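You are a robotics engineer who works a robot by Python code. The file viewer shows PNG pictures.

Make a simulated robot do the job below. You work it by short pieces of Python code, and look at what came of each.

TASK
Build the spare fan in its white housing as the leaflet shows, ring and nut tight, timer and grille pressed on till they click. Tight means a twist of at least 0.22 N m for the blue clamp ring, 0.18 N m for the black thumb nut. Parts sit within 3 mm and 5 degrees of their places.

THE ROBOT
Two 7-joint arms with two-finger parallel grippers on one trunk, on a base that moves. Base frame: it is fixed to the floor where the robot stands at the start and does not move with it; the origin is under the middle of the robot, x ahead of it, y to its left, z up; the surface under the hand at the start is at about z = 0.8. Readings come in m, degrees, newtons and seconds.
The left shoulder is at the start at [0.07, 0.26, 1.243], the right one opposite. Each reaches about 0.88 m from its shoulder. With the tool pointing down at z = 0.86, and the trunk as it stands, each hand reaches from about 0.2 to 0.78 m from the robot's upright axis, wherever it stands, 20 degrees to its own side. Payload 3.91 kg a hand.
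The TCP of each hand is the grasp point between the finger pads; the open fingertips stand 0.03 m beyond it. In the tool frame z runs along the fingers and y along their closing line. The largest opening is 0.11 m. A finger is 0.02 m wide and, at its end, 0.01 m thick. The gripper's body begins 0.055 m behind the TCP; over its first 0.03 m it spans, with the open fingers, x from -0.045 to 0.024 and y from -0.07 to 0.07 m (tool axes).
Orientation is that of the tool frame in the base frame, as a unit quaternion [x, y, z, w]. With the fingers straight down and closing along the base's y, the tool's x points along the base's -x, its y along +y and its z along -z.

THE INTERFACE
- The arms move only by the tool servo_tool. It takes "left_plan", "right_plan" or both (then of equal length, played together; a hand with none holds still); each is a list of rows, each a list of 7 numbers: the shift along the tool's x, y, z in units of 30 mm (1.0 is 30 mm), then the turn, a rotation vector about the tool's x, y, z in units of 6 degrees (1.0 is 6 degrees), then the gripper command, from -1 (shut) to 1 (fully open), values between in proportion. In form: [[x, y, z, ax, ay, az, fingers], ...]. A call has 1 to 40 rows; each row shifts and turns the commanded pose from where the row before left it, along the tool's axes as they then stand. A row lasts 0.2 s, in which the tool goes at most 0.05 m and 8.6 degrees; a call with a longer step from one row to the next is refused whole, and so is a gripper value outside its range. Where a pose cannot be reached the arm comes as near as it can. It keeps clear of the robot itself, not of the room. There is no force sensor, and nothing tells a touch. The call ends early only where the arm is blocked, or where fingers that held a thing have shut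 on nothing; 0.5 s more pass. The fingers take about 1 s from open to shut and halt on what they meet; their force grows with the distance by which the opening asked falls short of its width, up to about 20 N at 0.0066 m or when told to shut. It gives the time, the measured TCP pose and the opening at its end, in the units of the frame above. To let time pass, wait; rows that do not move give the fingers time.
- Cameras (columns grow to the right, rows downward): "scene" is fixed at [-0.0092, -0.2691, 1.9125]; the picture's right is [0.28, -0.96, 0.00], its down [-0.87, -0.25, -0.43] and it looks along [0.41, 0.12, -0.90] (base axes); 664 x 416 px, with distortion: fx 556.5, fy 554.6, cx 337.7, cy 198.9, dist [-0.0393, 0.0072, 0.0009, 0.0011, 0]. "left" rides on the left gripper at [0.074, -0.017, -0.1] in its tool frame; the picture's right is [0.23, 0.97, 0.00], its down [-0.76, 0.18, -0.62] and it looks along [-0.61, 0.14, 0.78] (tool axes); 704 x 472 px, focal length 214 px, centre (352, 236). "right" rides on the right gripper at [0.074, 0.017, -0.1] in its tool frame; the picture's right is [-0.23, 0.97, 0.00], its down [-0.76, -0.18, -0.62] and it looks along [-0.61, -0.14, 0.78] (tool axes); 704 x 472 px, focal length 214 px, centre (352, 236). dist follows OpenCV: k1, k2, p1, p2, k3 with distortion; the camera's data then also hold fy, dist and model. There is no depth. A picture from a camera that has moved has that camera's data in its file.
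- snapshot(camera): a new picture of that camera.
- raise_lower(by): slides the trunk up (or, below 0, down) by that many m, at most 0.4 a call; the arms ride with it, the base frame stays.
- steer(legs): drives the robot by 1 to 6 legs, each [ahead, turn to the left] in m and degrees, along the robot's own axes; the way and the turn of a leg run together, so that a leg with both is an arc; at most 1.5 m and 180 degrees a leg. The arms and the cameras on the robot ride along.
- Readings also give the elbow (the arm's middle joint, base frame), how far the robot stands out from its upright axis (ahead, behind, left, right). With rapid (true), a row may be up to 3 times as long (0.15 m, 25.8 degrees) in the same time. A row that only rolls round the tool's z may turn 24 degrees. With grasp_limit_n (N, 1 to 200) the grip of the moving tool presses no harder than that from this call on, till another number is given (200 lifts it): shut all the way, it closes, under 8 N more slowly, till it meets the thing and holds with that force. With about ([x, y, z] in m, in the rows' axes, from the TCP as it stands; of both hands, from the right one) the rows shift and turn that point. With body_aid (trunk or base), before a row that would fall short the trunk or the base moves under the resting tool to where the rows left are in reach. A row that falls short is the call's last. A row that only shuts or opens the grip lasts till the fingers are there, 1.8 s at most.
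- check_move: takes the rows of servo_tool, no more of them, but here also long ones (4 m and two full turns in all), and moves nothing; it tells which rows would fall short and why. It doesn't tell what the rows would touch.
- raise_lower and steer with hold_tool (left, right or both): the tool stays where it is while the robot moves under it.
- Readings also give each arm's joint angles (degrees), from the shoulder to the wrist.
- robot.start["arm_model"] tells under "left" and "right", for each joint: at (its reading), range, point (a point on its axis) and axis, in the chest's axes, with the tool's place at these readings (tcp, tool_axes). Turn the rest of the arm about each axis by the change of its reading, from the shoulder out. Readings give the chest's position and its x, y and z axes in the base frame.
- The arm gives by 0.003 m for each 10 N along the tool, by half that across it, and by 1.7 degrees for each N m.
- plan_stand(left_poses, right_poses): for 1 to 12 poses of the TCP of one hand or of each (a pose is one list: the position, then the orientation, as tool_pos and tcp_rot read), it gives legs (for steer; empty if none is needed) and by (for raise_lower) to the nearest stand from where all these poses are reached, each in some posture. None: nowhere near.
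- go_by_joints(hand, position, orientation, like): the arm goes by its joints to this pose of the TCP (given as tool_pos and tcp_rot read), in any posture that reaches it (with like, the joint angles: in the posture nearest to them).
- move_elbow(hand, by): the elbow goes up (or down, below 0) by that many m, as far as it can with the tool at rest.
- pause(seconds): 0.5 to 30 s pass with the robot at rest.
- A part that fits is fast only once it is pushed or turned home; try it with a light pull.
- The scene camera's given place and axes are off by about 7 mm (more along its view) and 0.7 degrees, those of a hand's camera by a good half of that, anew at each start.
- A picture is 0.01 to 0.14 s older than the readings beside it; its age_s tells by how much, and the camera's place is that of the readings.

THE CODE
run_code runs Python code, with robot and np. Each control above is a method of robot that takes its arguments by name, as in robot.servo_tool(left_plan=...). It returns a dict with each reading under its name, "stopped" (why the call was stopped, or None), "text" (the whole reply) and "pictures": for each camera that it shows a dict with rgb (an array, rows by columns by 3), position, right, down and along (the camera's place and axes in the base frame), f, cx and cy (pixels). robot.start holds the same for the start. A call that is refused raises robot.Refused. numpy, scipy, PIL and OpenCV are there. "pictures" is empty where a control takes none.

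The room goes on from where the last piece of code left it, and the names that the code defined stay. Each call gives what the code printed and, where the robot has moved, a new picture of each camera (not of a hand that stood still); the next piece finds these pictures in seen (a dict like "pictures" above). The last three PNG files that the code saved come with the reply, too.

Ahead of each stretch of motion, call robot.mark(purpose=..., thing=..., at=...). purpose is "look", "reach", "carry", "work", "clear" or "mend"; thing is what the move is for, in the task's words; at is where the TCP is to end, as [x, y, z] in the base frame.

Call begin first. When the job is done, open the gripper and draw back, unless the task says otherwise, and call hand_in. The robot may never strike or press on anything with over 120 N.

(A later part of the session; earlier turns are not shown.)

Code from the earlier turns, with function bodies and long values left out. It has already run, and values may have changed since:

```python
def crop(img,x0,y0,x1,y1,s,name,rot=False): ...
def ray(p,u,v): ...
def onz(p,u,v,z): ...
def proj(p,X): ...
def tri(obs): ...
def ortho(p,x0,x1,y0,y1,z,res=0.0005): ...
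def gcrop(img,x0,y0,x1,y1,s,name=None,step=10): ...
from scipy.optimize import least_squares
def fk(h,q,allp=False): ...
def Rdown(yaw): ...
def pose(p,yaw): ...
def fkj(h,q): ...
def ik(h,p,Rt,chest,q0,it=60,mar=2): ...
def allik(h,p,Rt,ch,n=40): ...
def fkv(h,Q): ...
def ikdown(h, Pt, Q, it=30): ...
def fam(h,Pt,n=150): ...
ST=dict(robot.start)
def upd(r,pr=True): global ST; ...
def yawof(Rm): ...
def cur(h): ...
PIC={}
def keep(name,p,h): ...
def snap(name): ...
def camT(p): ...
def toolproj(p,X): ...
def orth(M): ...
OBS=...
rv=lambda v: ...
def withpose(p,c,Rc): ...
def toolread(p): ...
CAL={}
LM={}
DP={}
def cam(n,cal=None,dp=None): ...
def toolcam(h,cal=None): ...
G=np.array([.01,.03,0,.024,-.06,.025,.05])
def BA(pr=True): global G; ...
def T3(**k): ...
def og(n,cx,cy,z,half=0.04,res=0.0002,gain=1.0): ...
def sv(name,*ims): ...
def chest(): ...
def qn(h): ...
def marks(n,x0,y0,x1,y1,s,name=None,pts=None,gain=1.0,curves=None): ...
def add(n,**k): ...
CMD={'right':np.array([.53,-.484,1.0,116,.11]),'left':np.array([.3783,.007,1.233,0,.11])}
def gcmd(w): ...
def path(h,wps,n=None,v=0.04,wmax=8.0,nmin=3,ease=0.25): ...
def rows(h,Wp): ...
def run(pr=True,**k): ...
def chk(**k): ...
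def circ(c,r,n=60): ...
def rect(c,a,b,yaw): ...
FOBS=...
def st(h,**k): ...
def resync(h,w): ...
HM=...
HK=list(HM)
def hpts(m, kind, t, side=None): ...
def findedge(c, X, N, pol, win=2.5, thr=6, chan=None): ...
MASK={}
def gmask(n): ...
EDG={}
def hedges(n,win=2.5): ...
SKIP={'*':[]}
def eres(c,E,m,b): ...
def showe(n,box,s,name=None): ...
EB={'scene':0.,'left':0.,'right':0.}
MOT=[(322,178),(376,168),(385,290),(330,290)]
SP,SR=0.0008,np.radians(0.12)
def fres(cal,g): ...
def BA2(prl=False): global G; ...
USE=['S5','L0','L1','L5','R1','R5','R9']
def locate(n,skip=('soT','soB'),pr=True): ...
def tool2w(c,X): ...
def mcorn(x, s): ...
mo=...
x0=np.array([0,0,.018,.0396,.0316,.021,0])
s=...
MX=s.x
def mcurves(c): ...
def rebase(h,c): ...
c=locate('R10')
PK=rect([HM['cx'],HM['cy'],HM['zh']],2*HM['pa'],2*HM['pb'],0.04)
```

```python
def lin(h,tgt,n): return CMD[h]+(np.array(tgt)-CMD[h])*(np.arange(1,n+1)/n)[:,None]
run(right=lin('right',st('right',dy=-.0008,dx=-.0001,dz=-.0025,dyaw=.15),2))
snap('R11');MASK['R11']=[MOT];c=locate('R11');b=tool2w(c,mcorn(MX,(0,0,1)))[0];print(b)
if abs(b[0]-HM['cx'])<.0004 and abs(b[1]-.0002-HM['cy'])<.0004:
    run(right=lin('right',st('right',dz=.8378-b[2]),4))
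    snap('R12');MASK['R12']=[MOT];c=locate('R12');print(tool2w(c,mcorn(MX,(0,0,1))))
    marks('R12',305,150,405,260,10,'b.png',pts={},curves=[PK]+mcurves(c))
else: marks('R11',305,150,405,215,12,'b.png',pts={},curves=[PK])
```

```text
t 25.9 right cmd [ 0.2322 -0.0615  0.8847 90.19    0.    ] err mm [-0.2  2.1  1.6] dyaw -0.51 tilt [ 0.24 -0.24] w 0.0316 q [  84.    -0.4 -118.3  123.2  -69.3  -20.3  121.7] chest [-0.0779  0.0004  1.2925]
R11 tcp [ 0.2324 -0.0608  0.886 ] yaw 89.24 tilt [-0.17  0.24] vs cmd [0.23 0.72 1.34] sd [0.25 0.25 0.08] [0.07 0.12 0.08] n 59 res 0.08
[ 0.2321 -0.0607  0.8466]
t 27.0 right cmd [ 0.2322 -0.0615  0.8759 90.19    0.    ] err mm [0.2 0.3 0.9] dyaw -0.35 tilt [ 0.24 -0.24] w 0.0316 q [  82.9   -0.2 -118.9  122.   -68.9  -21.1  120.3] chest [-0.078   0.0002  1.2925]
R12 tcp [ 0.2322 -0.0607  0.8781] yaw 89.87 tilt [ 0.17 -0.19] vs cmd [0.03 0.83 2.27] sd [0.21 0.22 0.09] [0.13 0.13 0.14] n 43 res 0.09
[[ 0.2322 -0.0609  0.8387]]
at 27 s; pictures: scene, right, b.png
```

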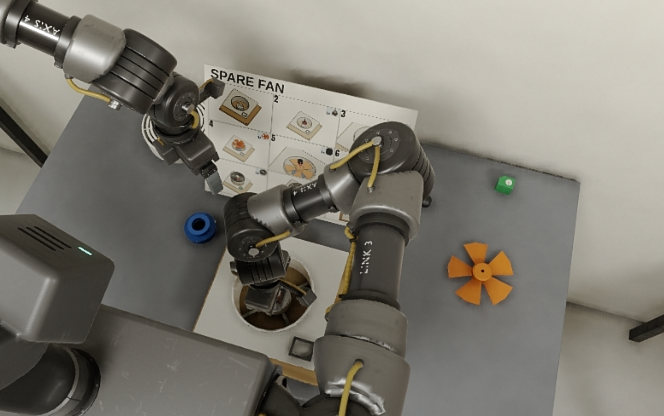

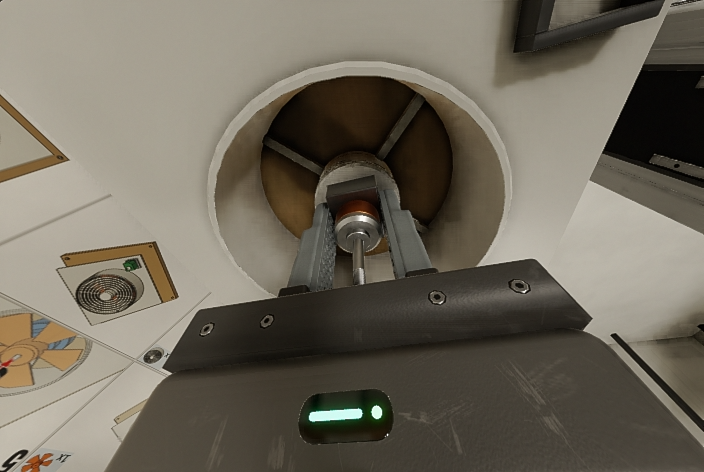

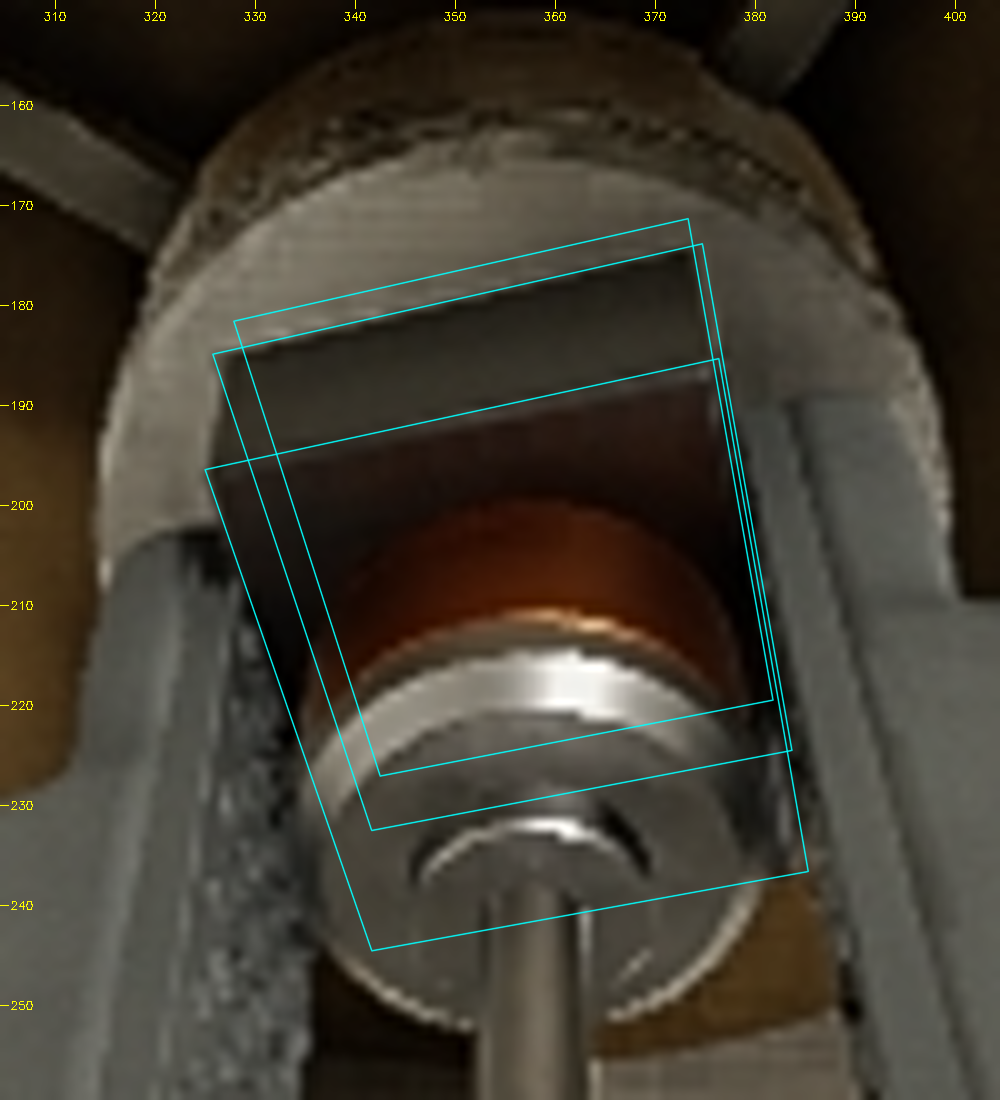

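```python
a=st('right',dz=-.002);b=a.copy();b[4]=.036
run(right=np.array([a,a,b,b]))
snap('R13');snap('L13');MASK['R13']=[MOT];c=locate('R13',('pk','soT','soB'))
marks('R13',305,150,405,290,9,'b.png',pts={'tip':np.array([HM['cx'],HM['cy'],.905])},curves=[PK,circ([HM['cx'],HM['cy'],.863],.014)]);
```

```text
t 28.0 right cmd [ 0.2322 -0.0615  0.8739 90.19    0.036 ] err mm [-0.   1.9  2.6] dyaw -0.35 tilt [-0.   -0.32] w 0.0356 q [  82.6   -0.3 -119.   121.6  -68.8  -21.   119.9] chest [-0.0783 -0.      1.2925]
R13 tcp [ 0.232  -0.0602  0.8765] yaw 89.95 tilt [ 0.08 -0.23] vs cmd [-0.22  1.26  2.61] sd [0.21 0.22 0.09] [0.13 0.13 0.14] n 42 res 0.11
at 28 s; pictures: scene, right, b.png
```

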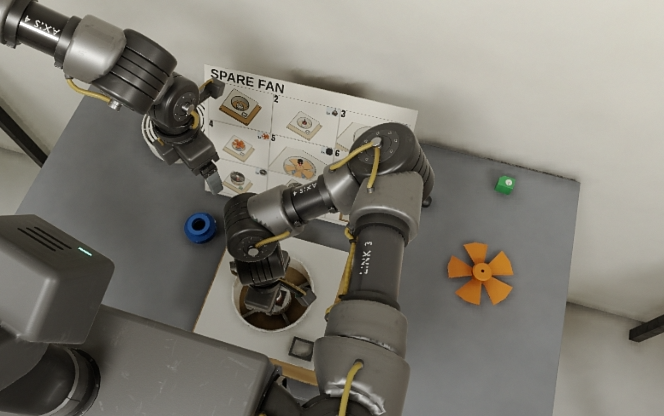

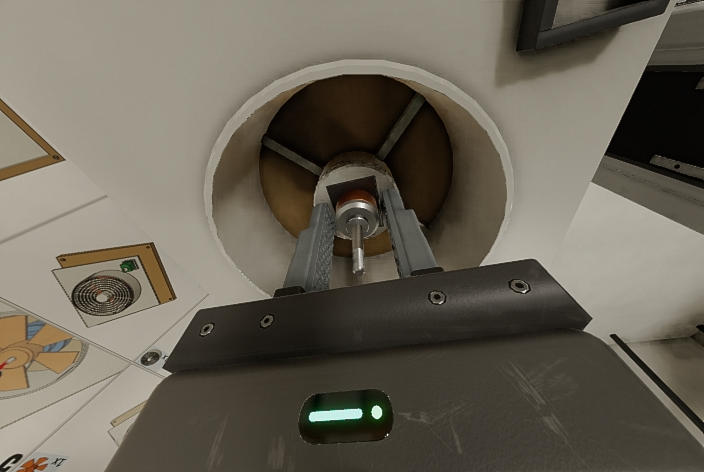

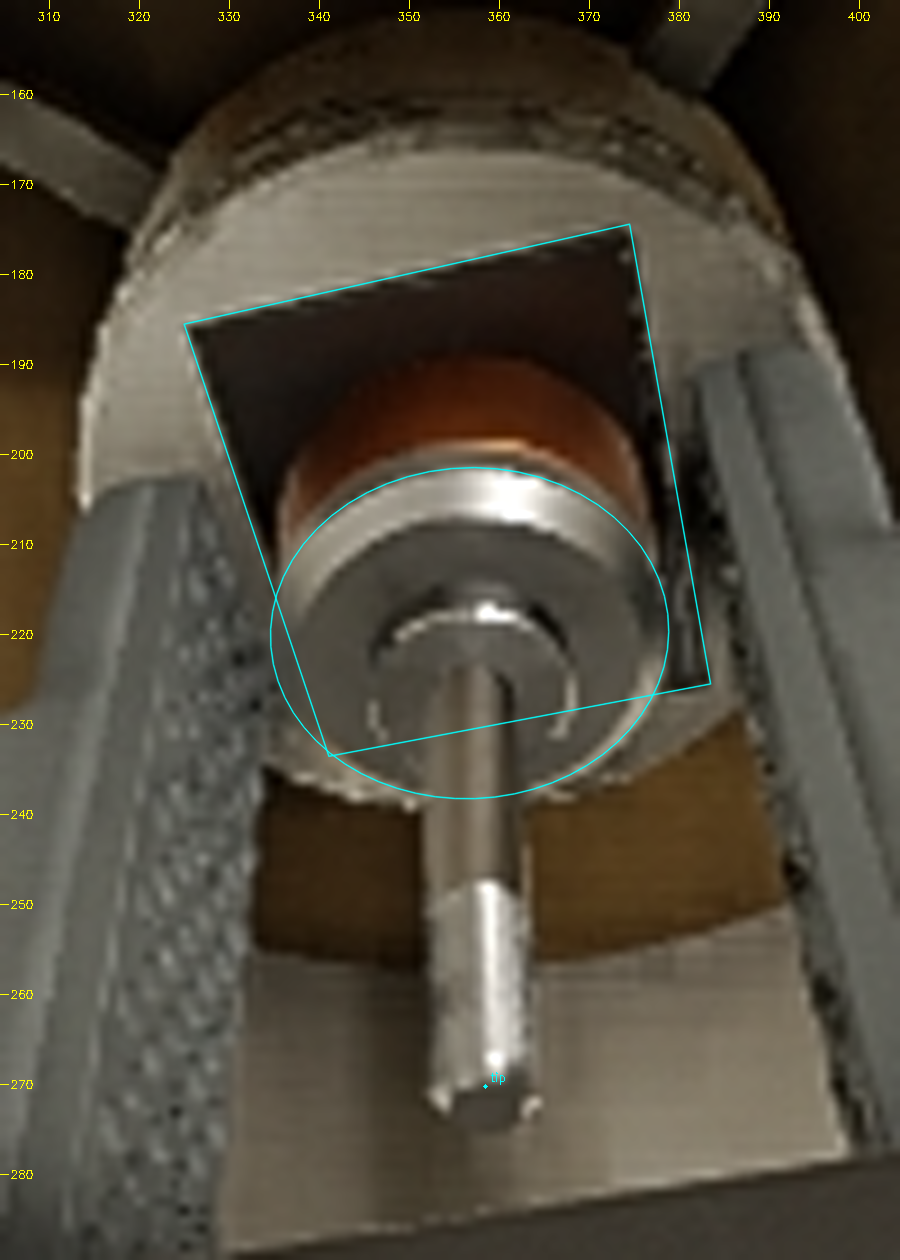

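```python
def cfit(items,x0,fix=None,wins=(3,1.5),thr=3,pr=True,usemask=True):
    # items: (pic, index of circle, polarity, side 'all'/'near'/'far', channel); x=[cx,cy,r0,z0,r1,z1..]
    x=np.array(x0,float);x0=x.copy();t=np.linspace(0,2*np.pi,72,endpoint=False);N=np.stack([np.cos(t),np.sin(t),0*t],1)
    sig=np.full(len(x),.01)
    for i,v in (fix or {}).items(): sig[i]=v
    P_=lambda x,i:N*x[2+2*i]+[x[0],x[1],x[3+2*i]]
    cs={it[0]:cam(it[0]) for it in items};Ms={n:gmask(n) for n in cs}
    for win in wins:
        D=[]
        for n,i,pol,side,ch in items:
            c=cs[n];X=P_(x,i);e,nn,ok=findedge(c,X,N,pol,win,thr,ch);v=(c['position']-X);f=(v*N).sum(1)/np.linalg.norm(v[:,:2],axis=1)
            if side=='near': ok&=f>0.1
            if side=='far': ok&=f<-0.1
            M=Ms[n]
            if usemask: ok&=M[np.clip(e[:,1].round().astype(int),0,M.shape[0]-1),np.clip(e[:,0].round().astype(int),0,M.shape[1]-1)]==0
            D.append((c,i,e,nn,ok))
        def res(x): return [((proj(c,P_(x,i))-e)*nn).sum(1)[ok] for c,i,e,nn,ok in D]
        def f(x):
            r=np.concatenate(res(x))/.35;return np.r_[np.sign(r)*np.sqrt(np.log1p(r*r)),(x-x0)/sig]
        s=least_squares(f,x,x_scale=.001);x=s.x
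    if pr: print((x*1e3).round(2),'sd',(np.sqrt(np.diag(np.linalg.inv(s.jac.T@s.jac)))*1e3).round(2),[(len(r),float(np.median(np.abs(r)).round(2))) for r in res(x) if len(r)])
    return x
BL=[0,.3,.7]
x=cfit([(n,0,-1,'all',BL) for n in('L0','L1','L5','S5')]+[(n,1,1,'all',BL) for n in('L0','L1','L5','S5')]+[(n,2,-1,'near',[-1,0,1]) for n in('L0','L1','L5','S5')],[.339,.149,.023,.8285,.0145,.8285,.034,.801])
RG=x
cv=[circ([x[0],x[1],x[3+2*i]],x[2+2*i]) for i in range(3)]
sv('a.png',marks('S5',178,205,222,250,12,pts={},gain=1.6),marks('L0',422,22,480,90,8,pts={},gain=1.6),marks('L0',422,22,480,90,8,pts={},gain=1.6,curves=cv))
```

```text
[339.   149.22  23.85 828.36  14.38 828.53  34.26 813.05] sd [0.04 0.07 0.04 0.24 0.04 0.23 0.16 0.79] [(72, 0.13), (72, 0.12), (72, 0.25), (72, 0.24), (72, 0.12), (72, 0.11), (72, 0.24), (72, 0.14), (29, 0.17), (29, 0.11), (27, 0.21), (33, 0.25)]
at 28 s; pictures: a.png
```

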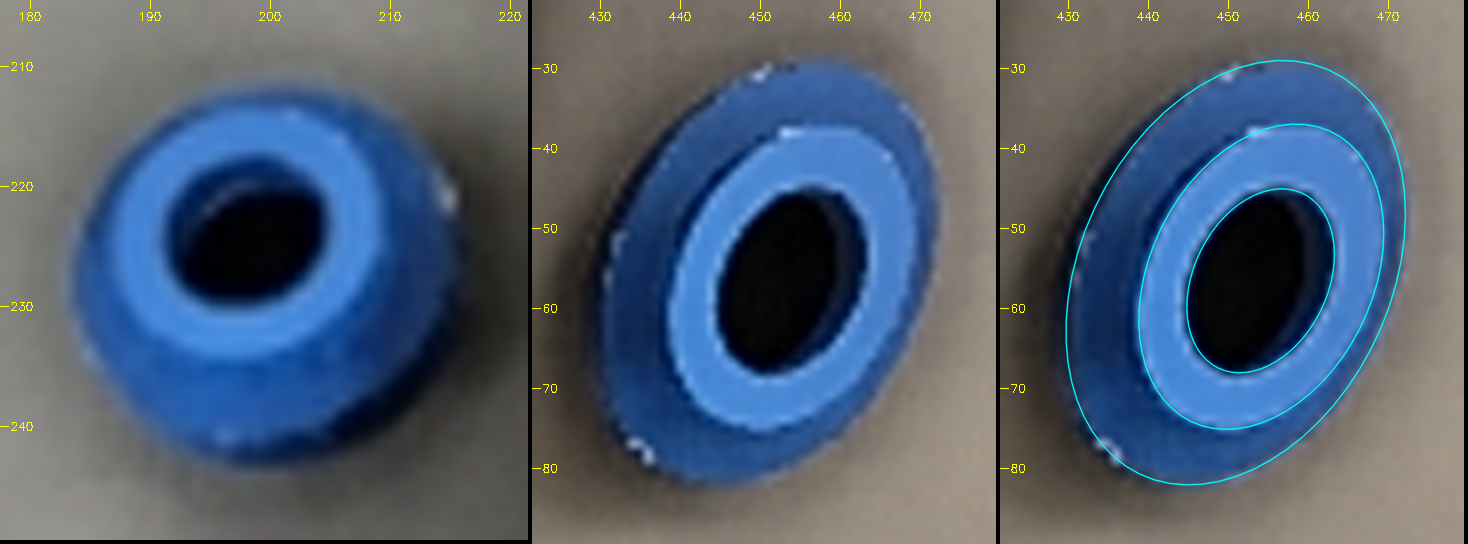

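```python
CMD['right'][:3]+=[0,.0005,.0012]
CMD['left'][:3]=cam('L10')['tp']
WL=path('left',[[.340,.146,.93,262,.09],[.339,.1492,.88,270,.09],[.339,.1492,.835,270,.09]],wmax=8.4,ease=0.18,v=0.03);print(len(WL))
WR=path('right',[[.2322,-.061,.955,90,.042],[.25,-.11,.975,91,.05],[.33,-.31,.965,96,.06],[.4074,-.4487,.90,100,.06]],n=len(WL))
r=chk(left=WL,right=WR);print(np.abs(np.diff(WR,axis=0)).max(0),np.abs(np.diff(WL,axis=0)).max(0))
if 'every row' in r['text']:
    robot.mark(purpose='reach',thing='blue clamp ring',at=[0.339,0.1492,0.833])
    run(left=WL,right=WR);snap('L14');snap('R14');snap('S14')
    marks('L14',260,130,450,290,7,'a.png',curves=cv,gain=1.4)
    marks('R14',270,80,460,270,6,'b.png')
```

```text
21
every row is in reach
[0.0148 0.0313 0.0287 0.8127 0.0053] [0.001  0.004  0.0291 8.1764 0.0003]
t 32.7 left cmd [  0.339    0.1492   0.835  270.       0.09  ] err mm [-0.1 -0.1 -1. ] dyaw -0.00 tilt [0.24 0.08] w 0.09 q [  82.9   16.7 -124.1  106.6  -56.7  -16.6   87.1] chest [-0.0786  0.0011  1.293 ]
t 32.7 right cmd [  0.4074  -0.4487   0.9    100.       0.06  ] err mm [-1.1 -0.8  0. ] dyaw -0.43 tilt [ 0.09 -0.07] w 0.0588 q [  92.6   54.3 -123.1   94.1  -58.9   -0.8   29.6] chest [-0.0786  0.0011  1.293 ]
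at 33 s; pictures: scene, right, left, a.png, b.png
```

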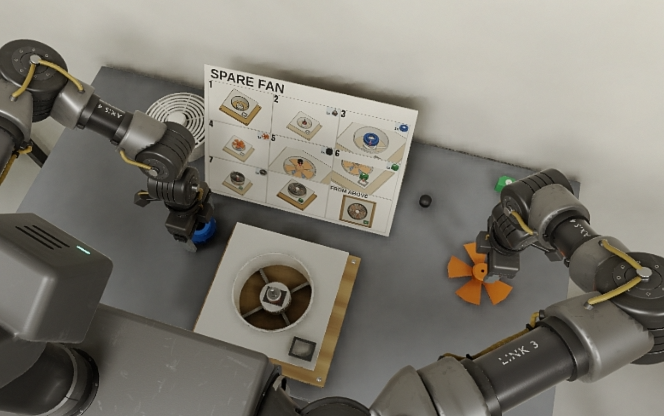

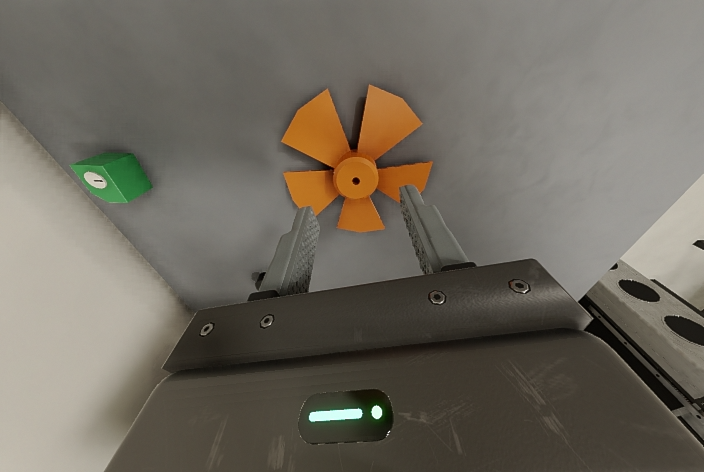

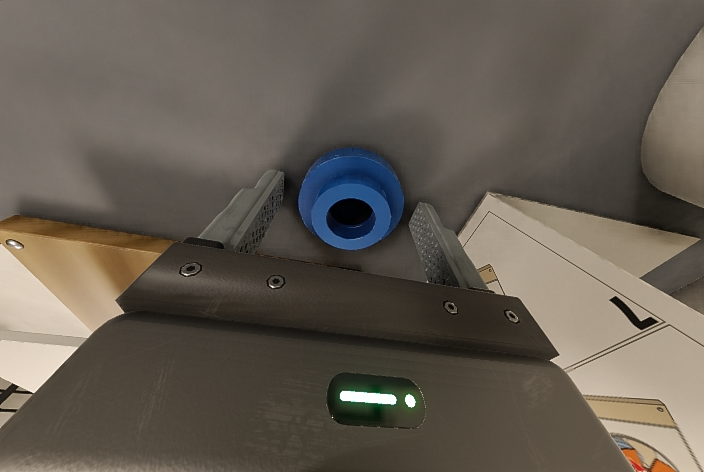

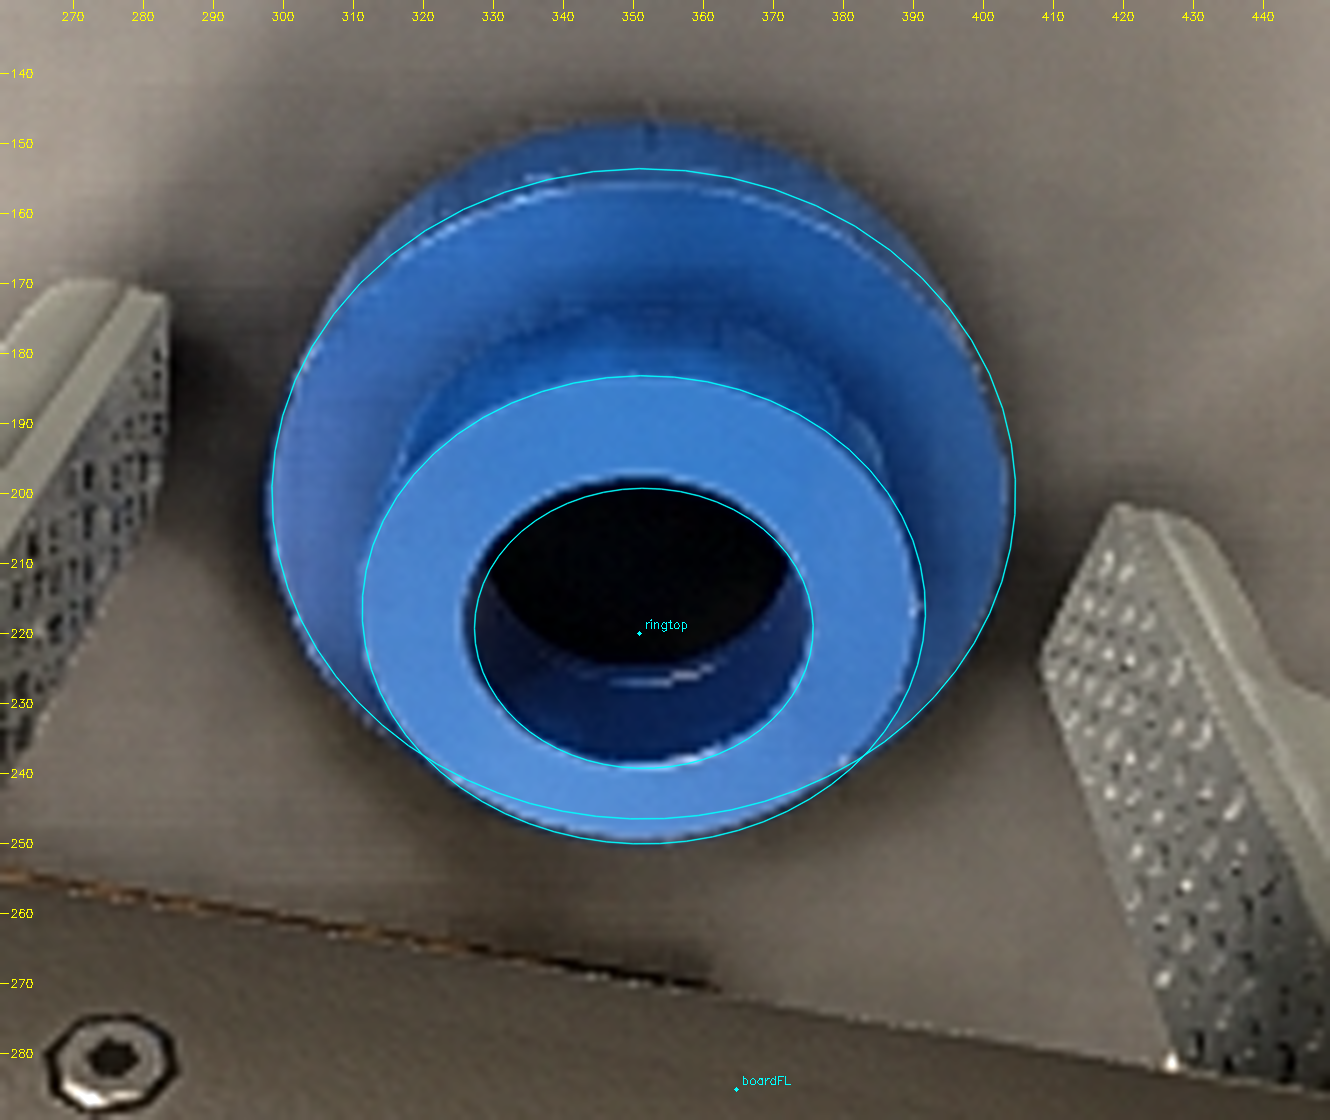

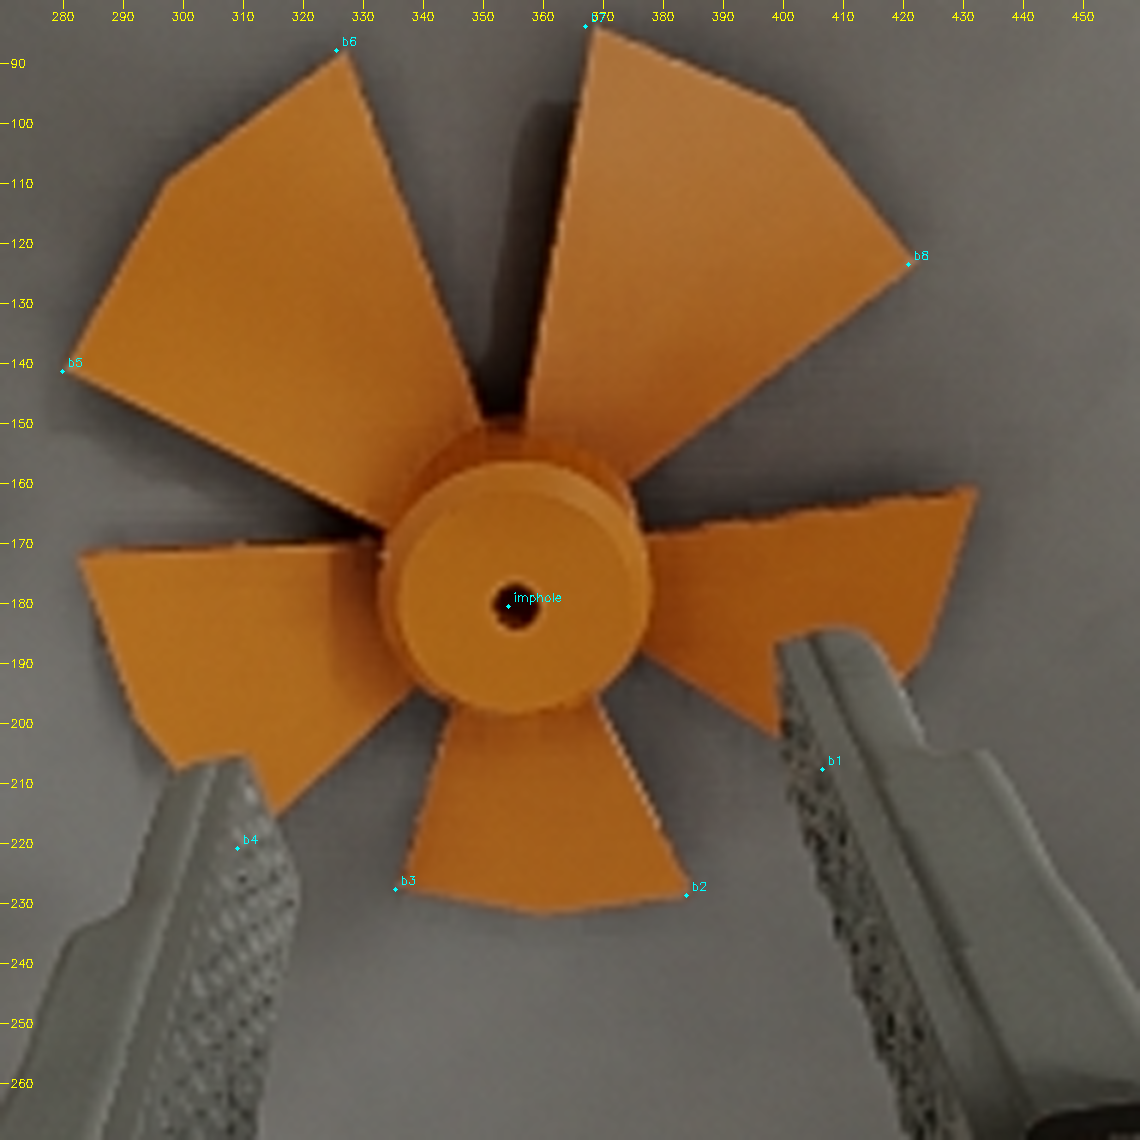

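```python
a=st('left',dz=-.001,dx=-.0002,w=.074);b=a.copy();b[4]=0
run(left=np.array([a,b]));snap('L15')
def ringfit(n,ctr,ztop,pr=True):
    x=cfit([(n,0,-1,'all',BL),(n,1,1,'all',BL),(n,2,-1,'near',[-1,0,1])],[ctr[0],ctr[1],.0237,ztop,.0148,ztop,.0343,ztop-.028],fix={2:1e-5,6:1e-4},pr=pr)
    c=cam(n);t=c['tR'].T@(np.array([x[0],x[1],x[3]])-c['tp'])
    if pr:print('in tool',t*1e3)
    return x,t
x,t=ringfit('L14',RG,.8284);x,RT=ringfit('L15',RG,.8284)
cv=[circ([x[0],x[1],x[3+2*i]],x[2+2*i]) for i in range(3)]
marks('L15',270,130,440,270,8,'a.png',gain=1.4,pts={})
WL=path('left',[[.337,.145,.90,273,0],[.305,.08,.955,285,0],[.245,-.035,.96,300,0],[.2322,-.0612,.947,303,0]],v=0.03)
r=chk(left=WL);print(len(WL))
```

```text
t 33.8 left cmd [  0.3388   0.1492   0.834  270.       0.    ] err mm [-0.8  0.9  0.4] dyaw -0.00 tilt [0.24 0.08] w 0.0672 q [  82.8   16.8 -124.2  106.5  -56.6  -16.6   87. ] chest [-0.0787  0.0011  1.293 ]
[338.52 148.99  23.7  827.76  14.69 827.41  34.21 800.97] sd [0.03 0.09 0.01 0.14 0.04 0.15 0.09 0.54] [(72, 0.12), (72, 0.12), (22, 0.13)]
in tool [-0.1034 -0.1017  6.1135]
[337.8  149.02  23.7  828.64  14.71 828.32  34.2  801.68] sd [0.03 0.1  0.01 0.15 0.04 0.16 0.09 0.55] [(67, 0.07), (72, 0.07), (22, 0.14)]
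in tool [-0.3438 -0.0798  5.3263]
every row is in reach
15
at 34 s; pictures: scene, left, a.png
```

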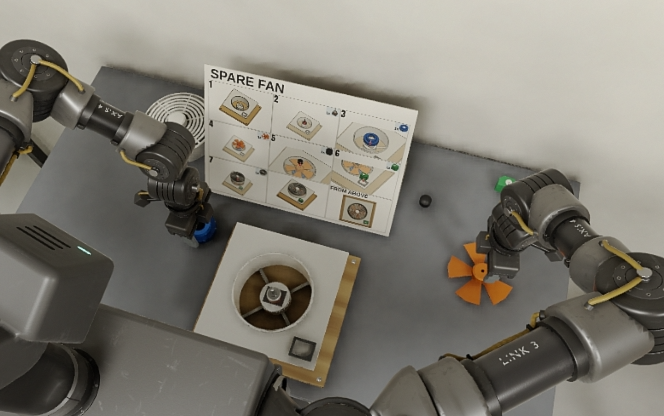

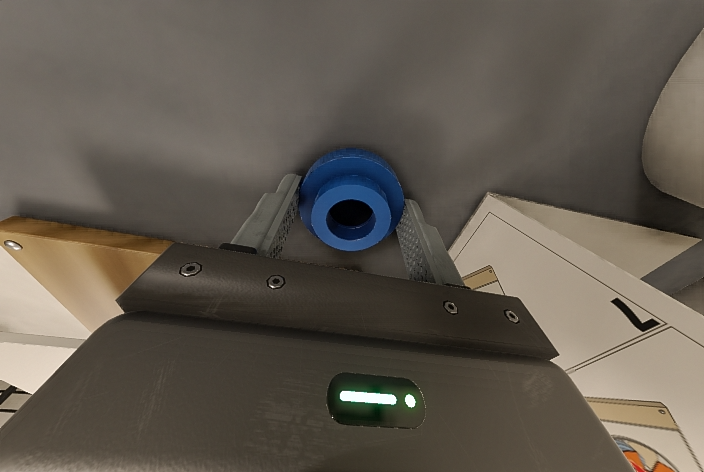

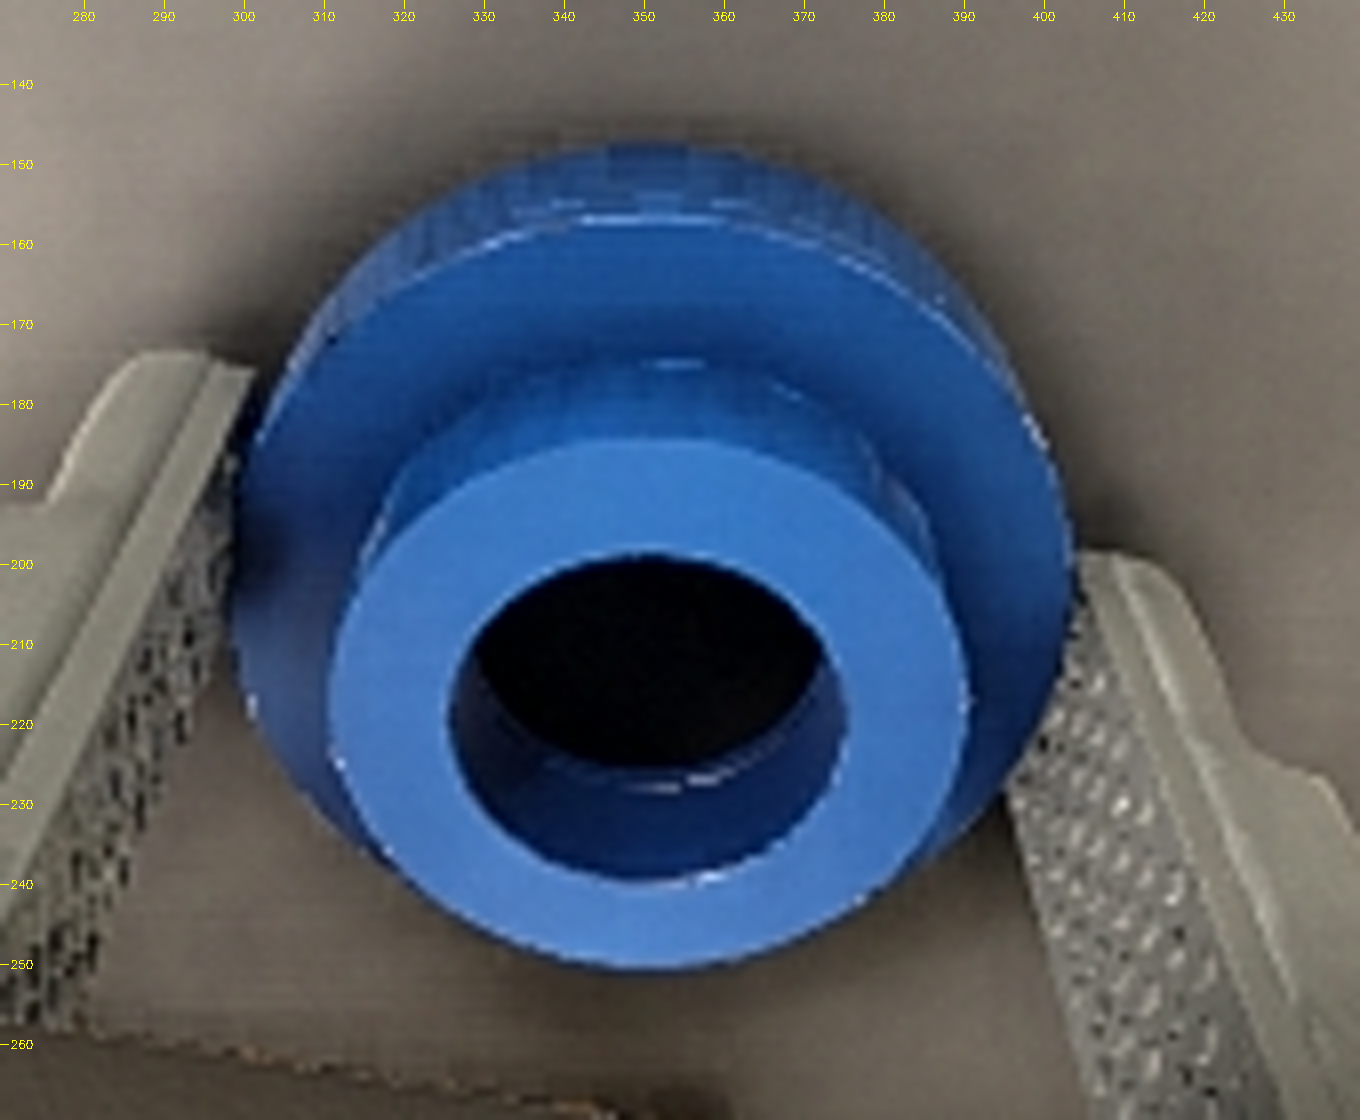

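```python
robot.mark(purpose='carry',thing='blue clamp ring',at=[0.2322,-0.0612,0.875])
WL=path('left',[[.337,.145,.90,273,0],[.305,.08,.955,285,0],[.245,-.035,.96,300,0],[.2322,-.0612,.942,303,0],[.2322,-.0612,.892,303,0]],v=0.028)
run(left=WL);snap('L16')
RMASK=[(295,175),(325,145),(380,145),(408,185),(408,260),(295,260)]
MASK['L16']=[RMASK];c=locate('L16',('pk','hub','soT','soB'))
X=tool2w(c,RT)[0];x,t=ringfit('L16',X,X[2])
showe('L16',(0,0,704,330),2,'a.png');
```

```text
t 37.9 left cmd [  0.2322  -0.0612   0.892  303.       0.    ] err mm [-0.5  0.1  0.1] dyaw -0.23 tilt [ 0.15 -0.21] w 0.0672 q [  84.8  -16.6 -115.2  105.5  -68.2  -11.3  154.1] chest [-0.0787  0.0009  1.2927]
L16 tcp [ 0.2323 -0.0609  0.8924] yaw -57.03 tilt [ 0.18 -0.15] vs cmd [0.09 0.33 0.45] sd [0.2  0.19 0.15] [0.12 0.12 0.06] n 57 res 0.08
[232.42 -61.22  23.7  887.12  14.8  887.12  34.3  859.12] sd [10.   10.    0.01 10.   10.   10.    0.1  10.  ] []
in tool [-0.3438 -0.0798  5.3263]
at 38 s; pictures: scene, left, a.png
```

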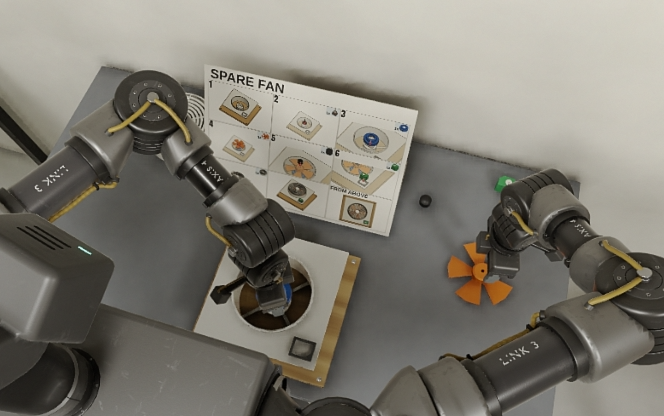

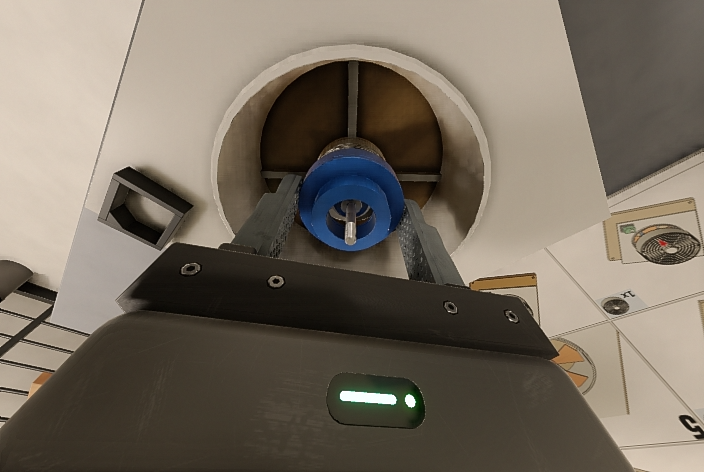

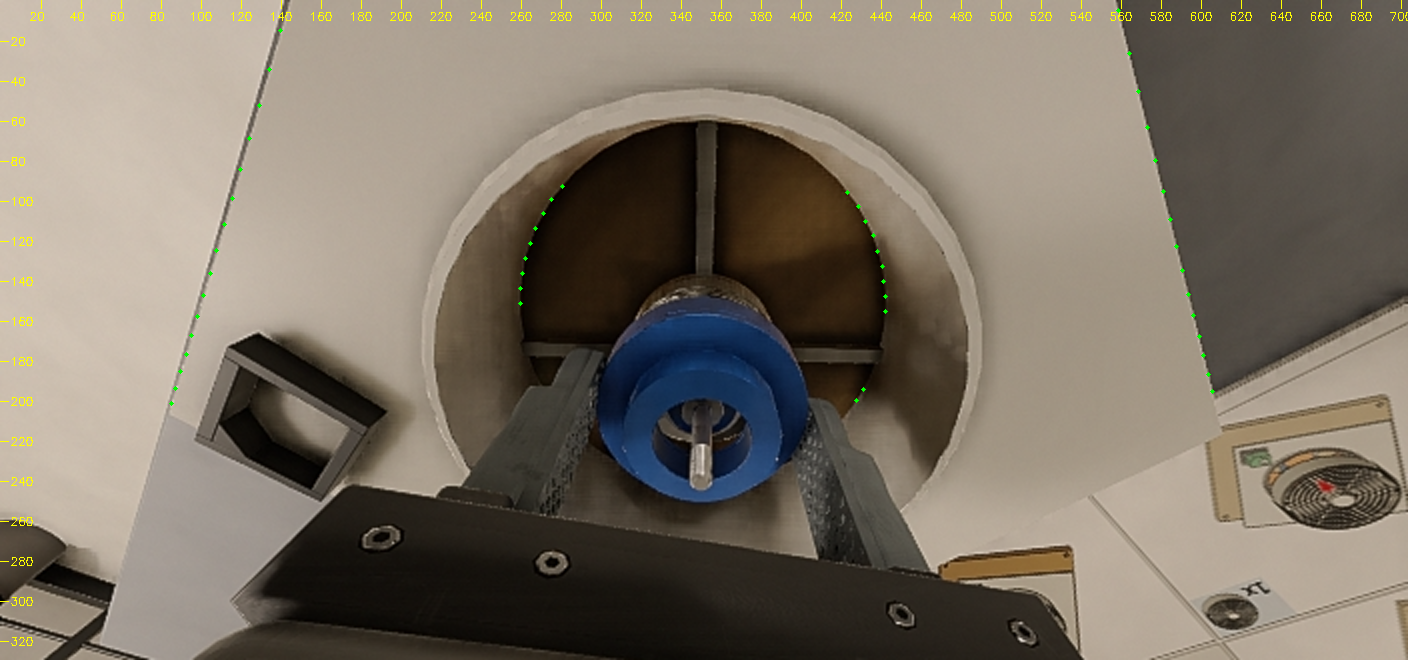

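```python
def ringstate(n):
    snap(n);MASK[n]=[RMASK];c=locate(n,('pk','hub','soT','soB'))
    X=tool2w(c,RT)[0];MASK[n]=[[(342,200),(360,200),(360,280),(342,280)]];x,t=ringfit(n,X,X[2]);MASK[n]=[RMASK];return c,x,t
run(left=path('left',[st('left',z=.8765,dx=-.0001)],n=5))
c,x,t=ringstate('L17')
marks('L17',270,130,440,280,7,'a.png',gain=1.4,pts={});
```

```text
t 39.2 left cmd [  0.2321  -0.0612   0.8765 303.       0.    ] err mm [-1.9 -0.5  0.7] dyaw -0.23 tilt [ 0.05 -0.16] w 0.0672 q [  82.9  -16.9 -116.7  103.6  -67.4  -12.4  152.6] chest [-0.0787  0.0011  1.2927]
L17 tcp [ 0.2315 -0.0612  0.8777] yaw -57.17 tilt [ 0.28 -0.25] vs cmd [-0.57  0.01  1.2 ] sd [0.19 0.2  0.14] [0.13 0.13 0.08] n 47 res 0.13
[231.64 -61.52  23.7  872.75  14.76 872.15  34.28 847.12] sd [0.12 0.12 0.01 0.22 0.05 0.26 0.1  0.71] [(41, 0.19), (49, 0.22), (13, 0.19)]
in tool [-0.3046 -0.0988  4.9541]
at 39 s; pictures: scene, left, a.png
```

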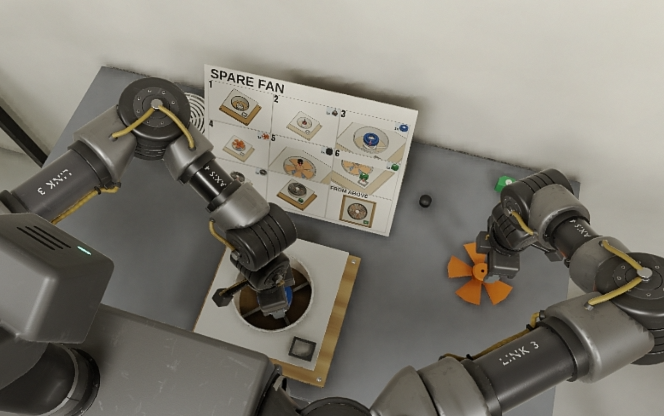

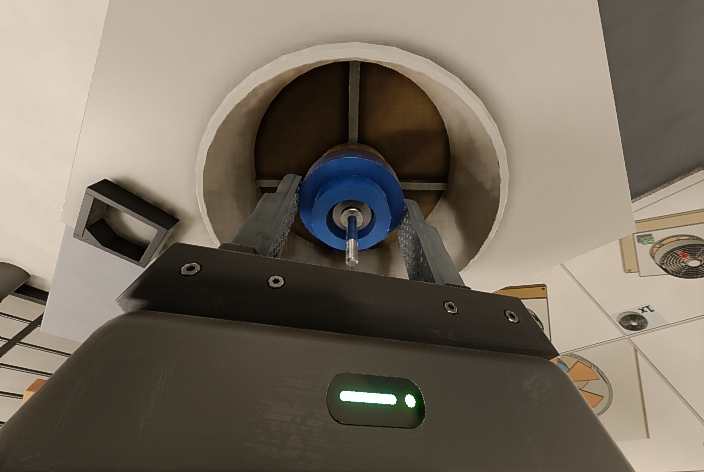

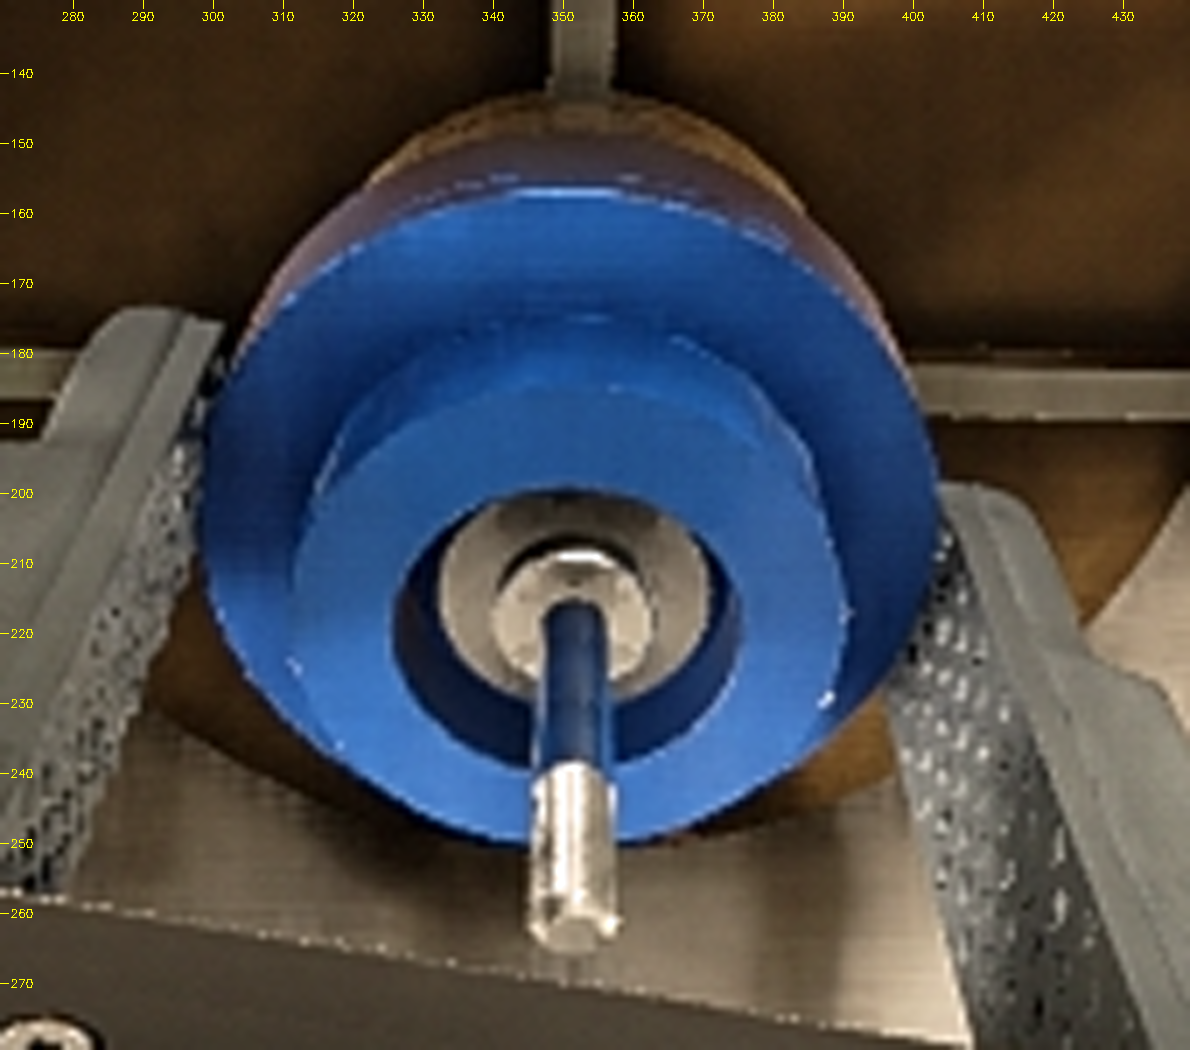

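```python
run(left=lin('left',st('left',dz=-.003,dx=.0006,dy=.0003),3))
c,x,t=ringstate('L18')
marks('L18',270,130,440,280,7,'a.png',gain=1.4,pts={});
```

```text
t 40.0 left cmd [  0.2327  -0.0609   0.8735 303.       0.    ] err mm [-1.5  0.9  1.4] dyaw 0.03 tilt [ 0.2  -0.11] w 0.0672 q [  82.7  -16.8 -116.9  103.3  -67.3  -12.6  152.3] chest [-0.0789  0.0012  1.2928]
L18 tcp [ 0.2317 -0.0605  0.8751] yaw -57.14 tilt [ 0.24 -0.25] vs cmd [-0.99  0.35  1.6 ] sd [0.19 0.21 0.15] [0.13 0.13 0.09] n 44 res 0.19
[231.58 -60.67  23.7  870.13  14.72 869.66  34.29 844.8 ] sd [0.12 0.13 0.01 0.22 0.05 0.27 0.1  0.76] [(40, 0.22), (47, 0.14), (9, 0.13)]
in tool [-0.0005 -0.1826  4.972 ]
at 40 s; pictures: scene, a.png
```

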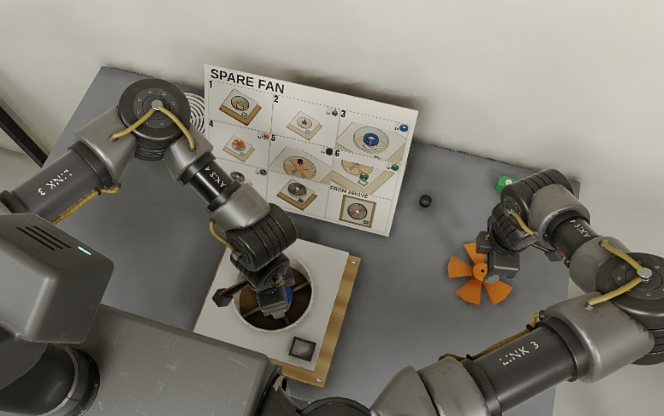

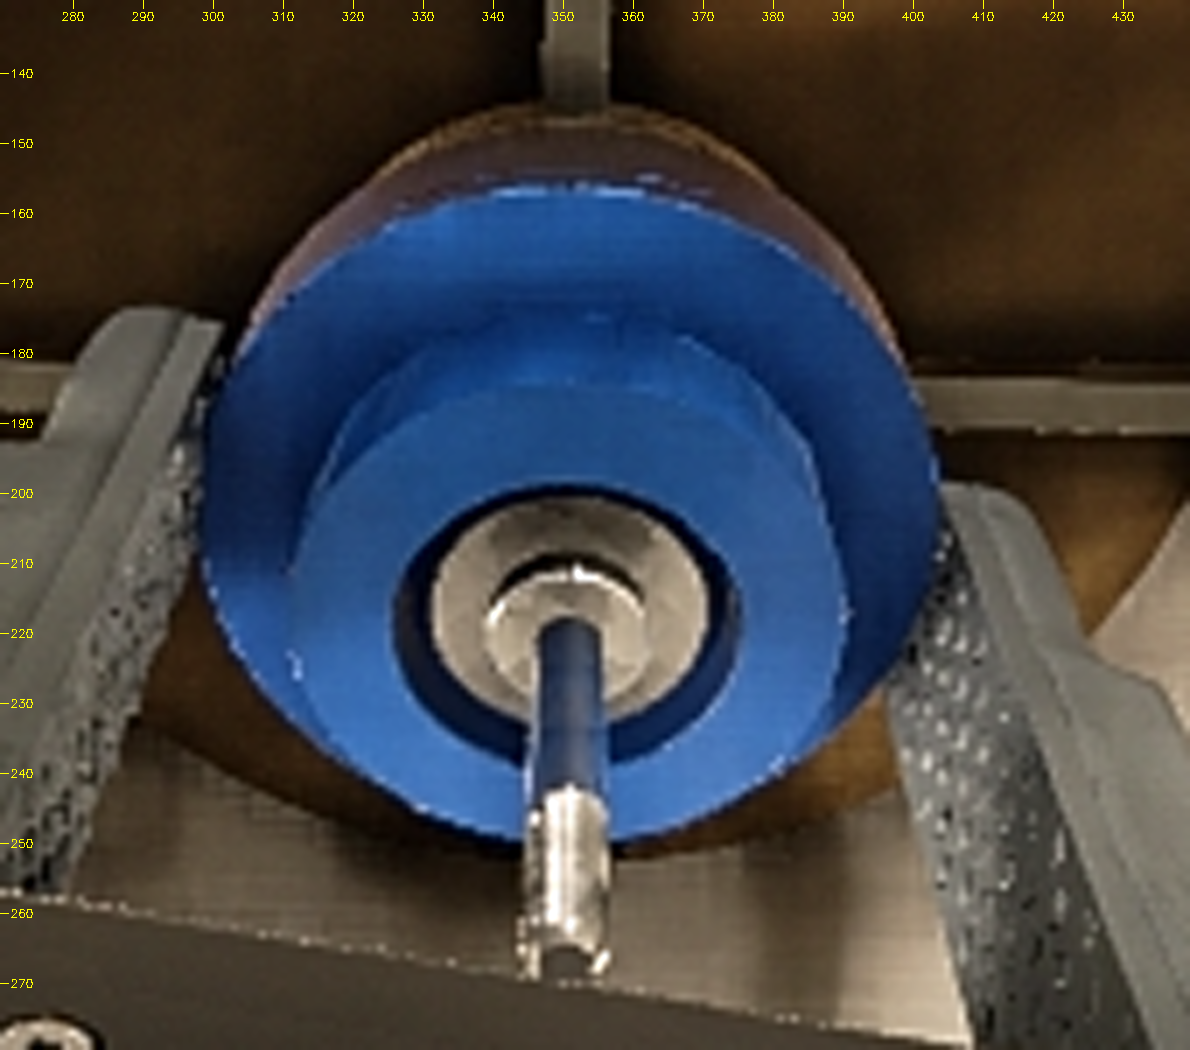

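```python
run(left=lin('left',st('left',dz=-.003,dx=.0004,dy=-.0003),3))
c,x,t=ringstate('L19')
marks('L19',270,130,440,280,7,'a.png',gain=1.4,pts={});print(ST['text'])
```

```text
t 40.7 left cmd [  0.2331  -0.0612   0.8705 303.       0.    ] err mm [-1.9  1.2  4.3] dyaw 0.03 tilt [ 0.2  -0.11] w 0.0672 q [  82.6  -16.7 -116.9  103.2  -67.2  -12.6  152.1] chest [-0.0788 -0.0016  1.2942]
L19 tcp [ 0.2317 -0.0606  0.8751] yaw -57.12 tilt [ 0.25 -0.27] vs cmd [-1.39  0.6   4.58] sd [0.18 0.2  0.14] [0.13 0.13 0.08] n 45 res 0.12
[231.64 -60.81  23.7  870.02  14.74 869.49  34.29 844.31] sd [0.13 0.13 0.01 0.24 0.05 0.28 0.1  0.78] [(38, 0.28), (48, 0.16), (8, 0.18)]
in tool [-0.1144 -0.1819  5.0613]
taken
at 41 s; pictures: scene, a.png
```

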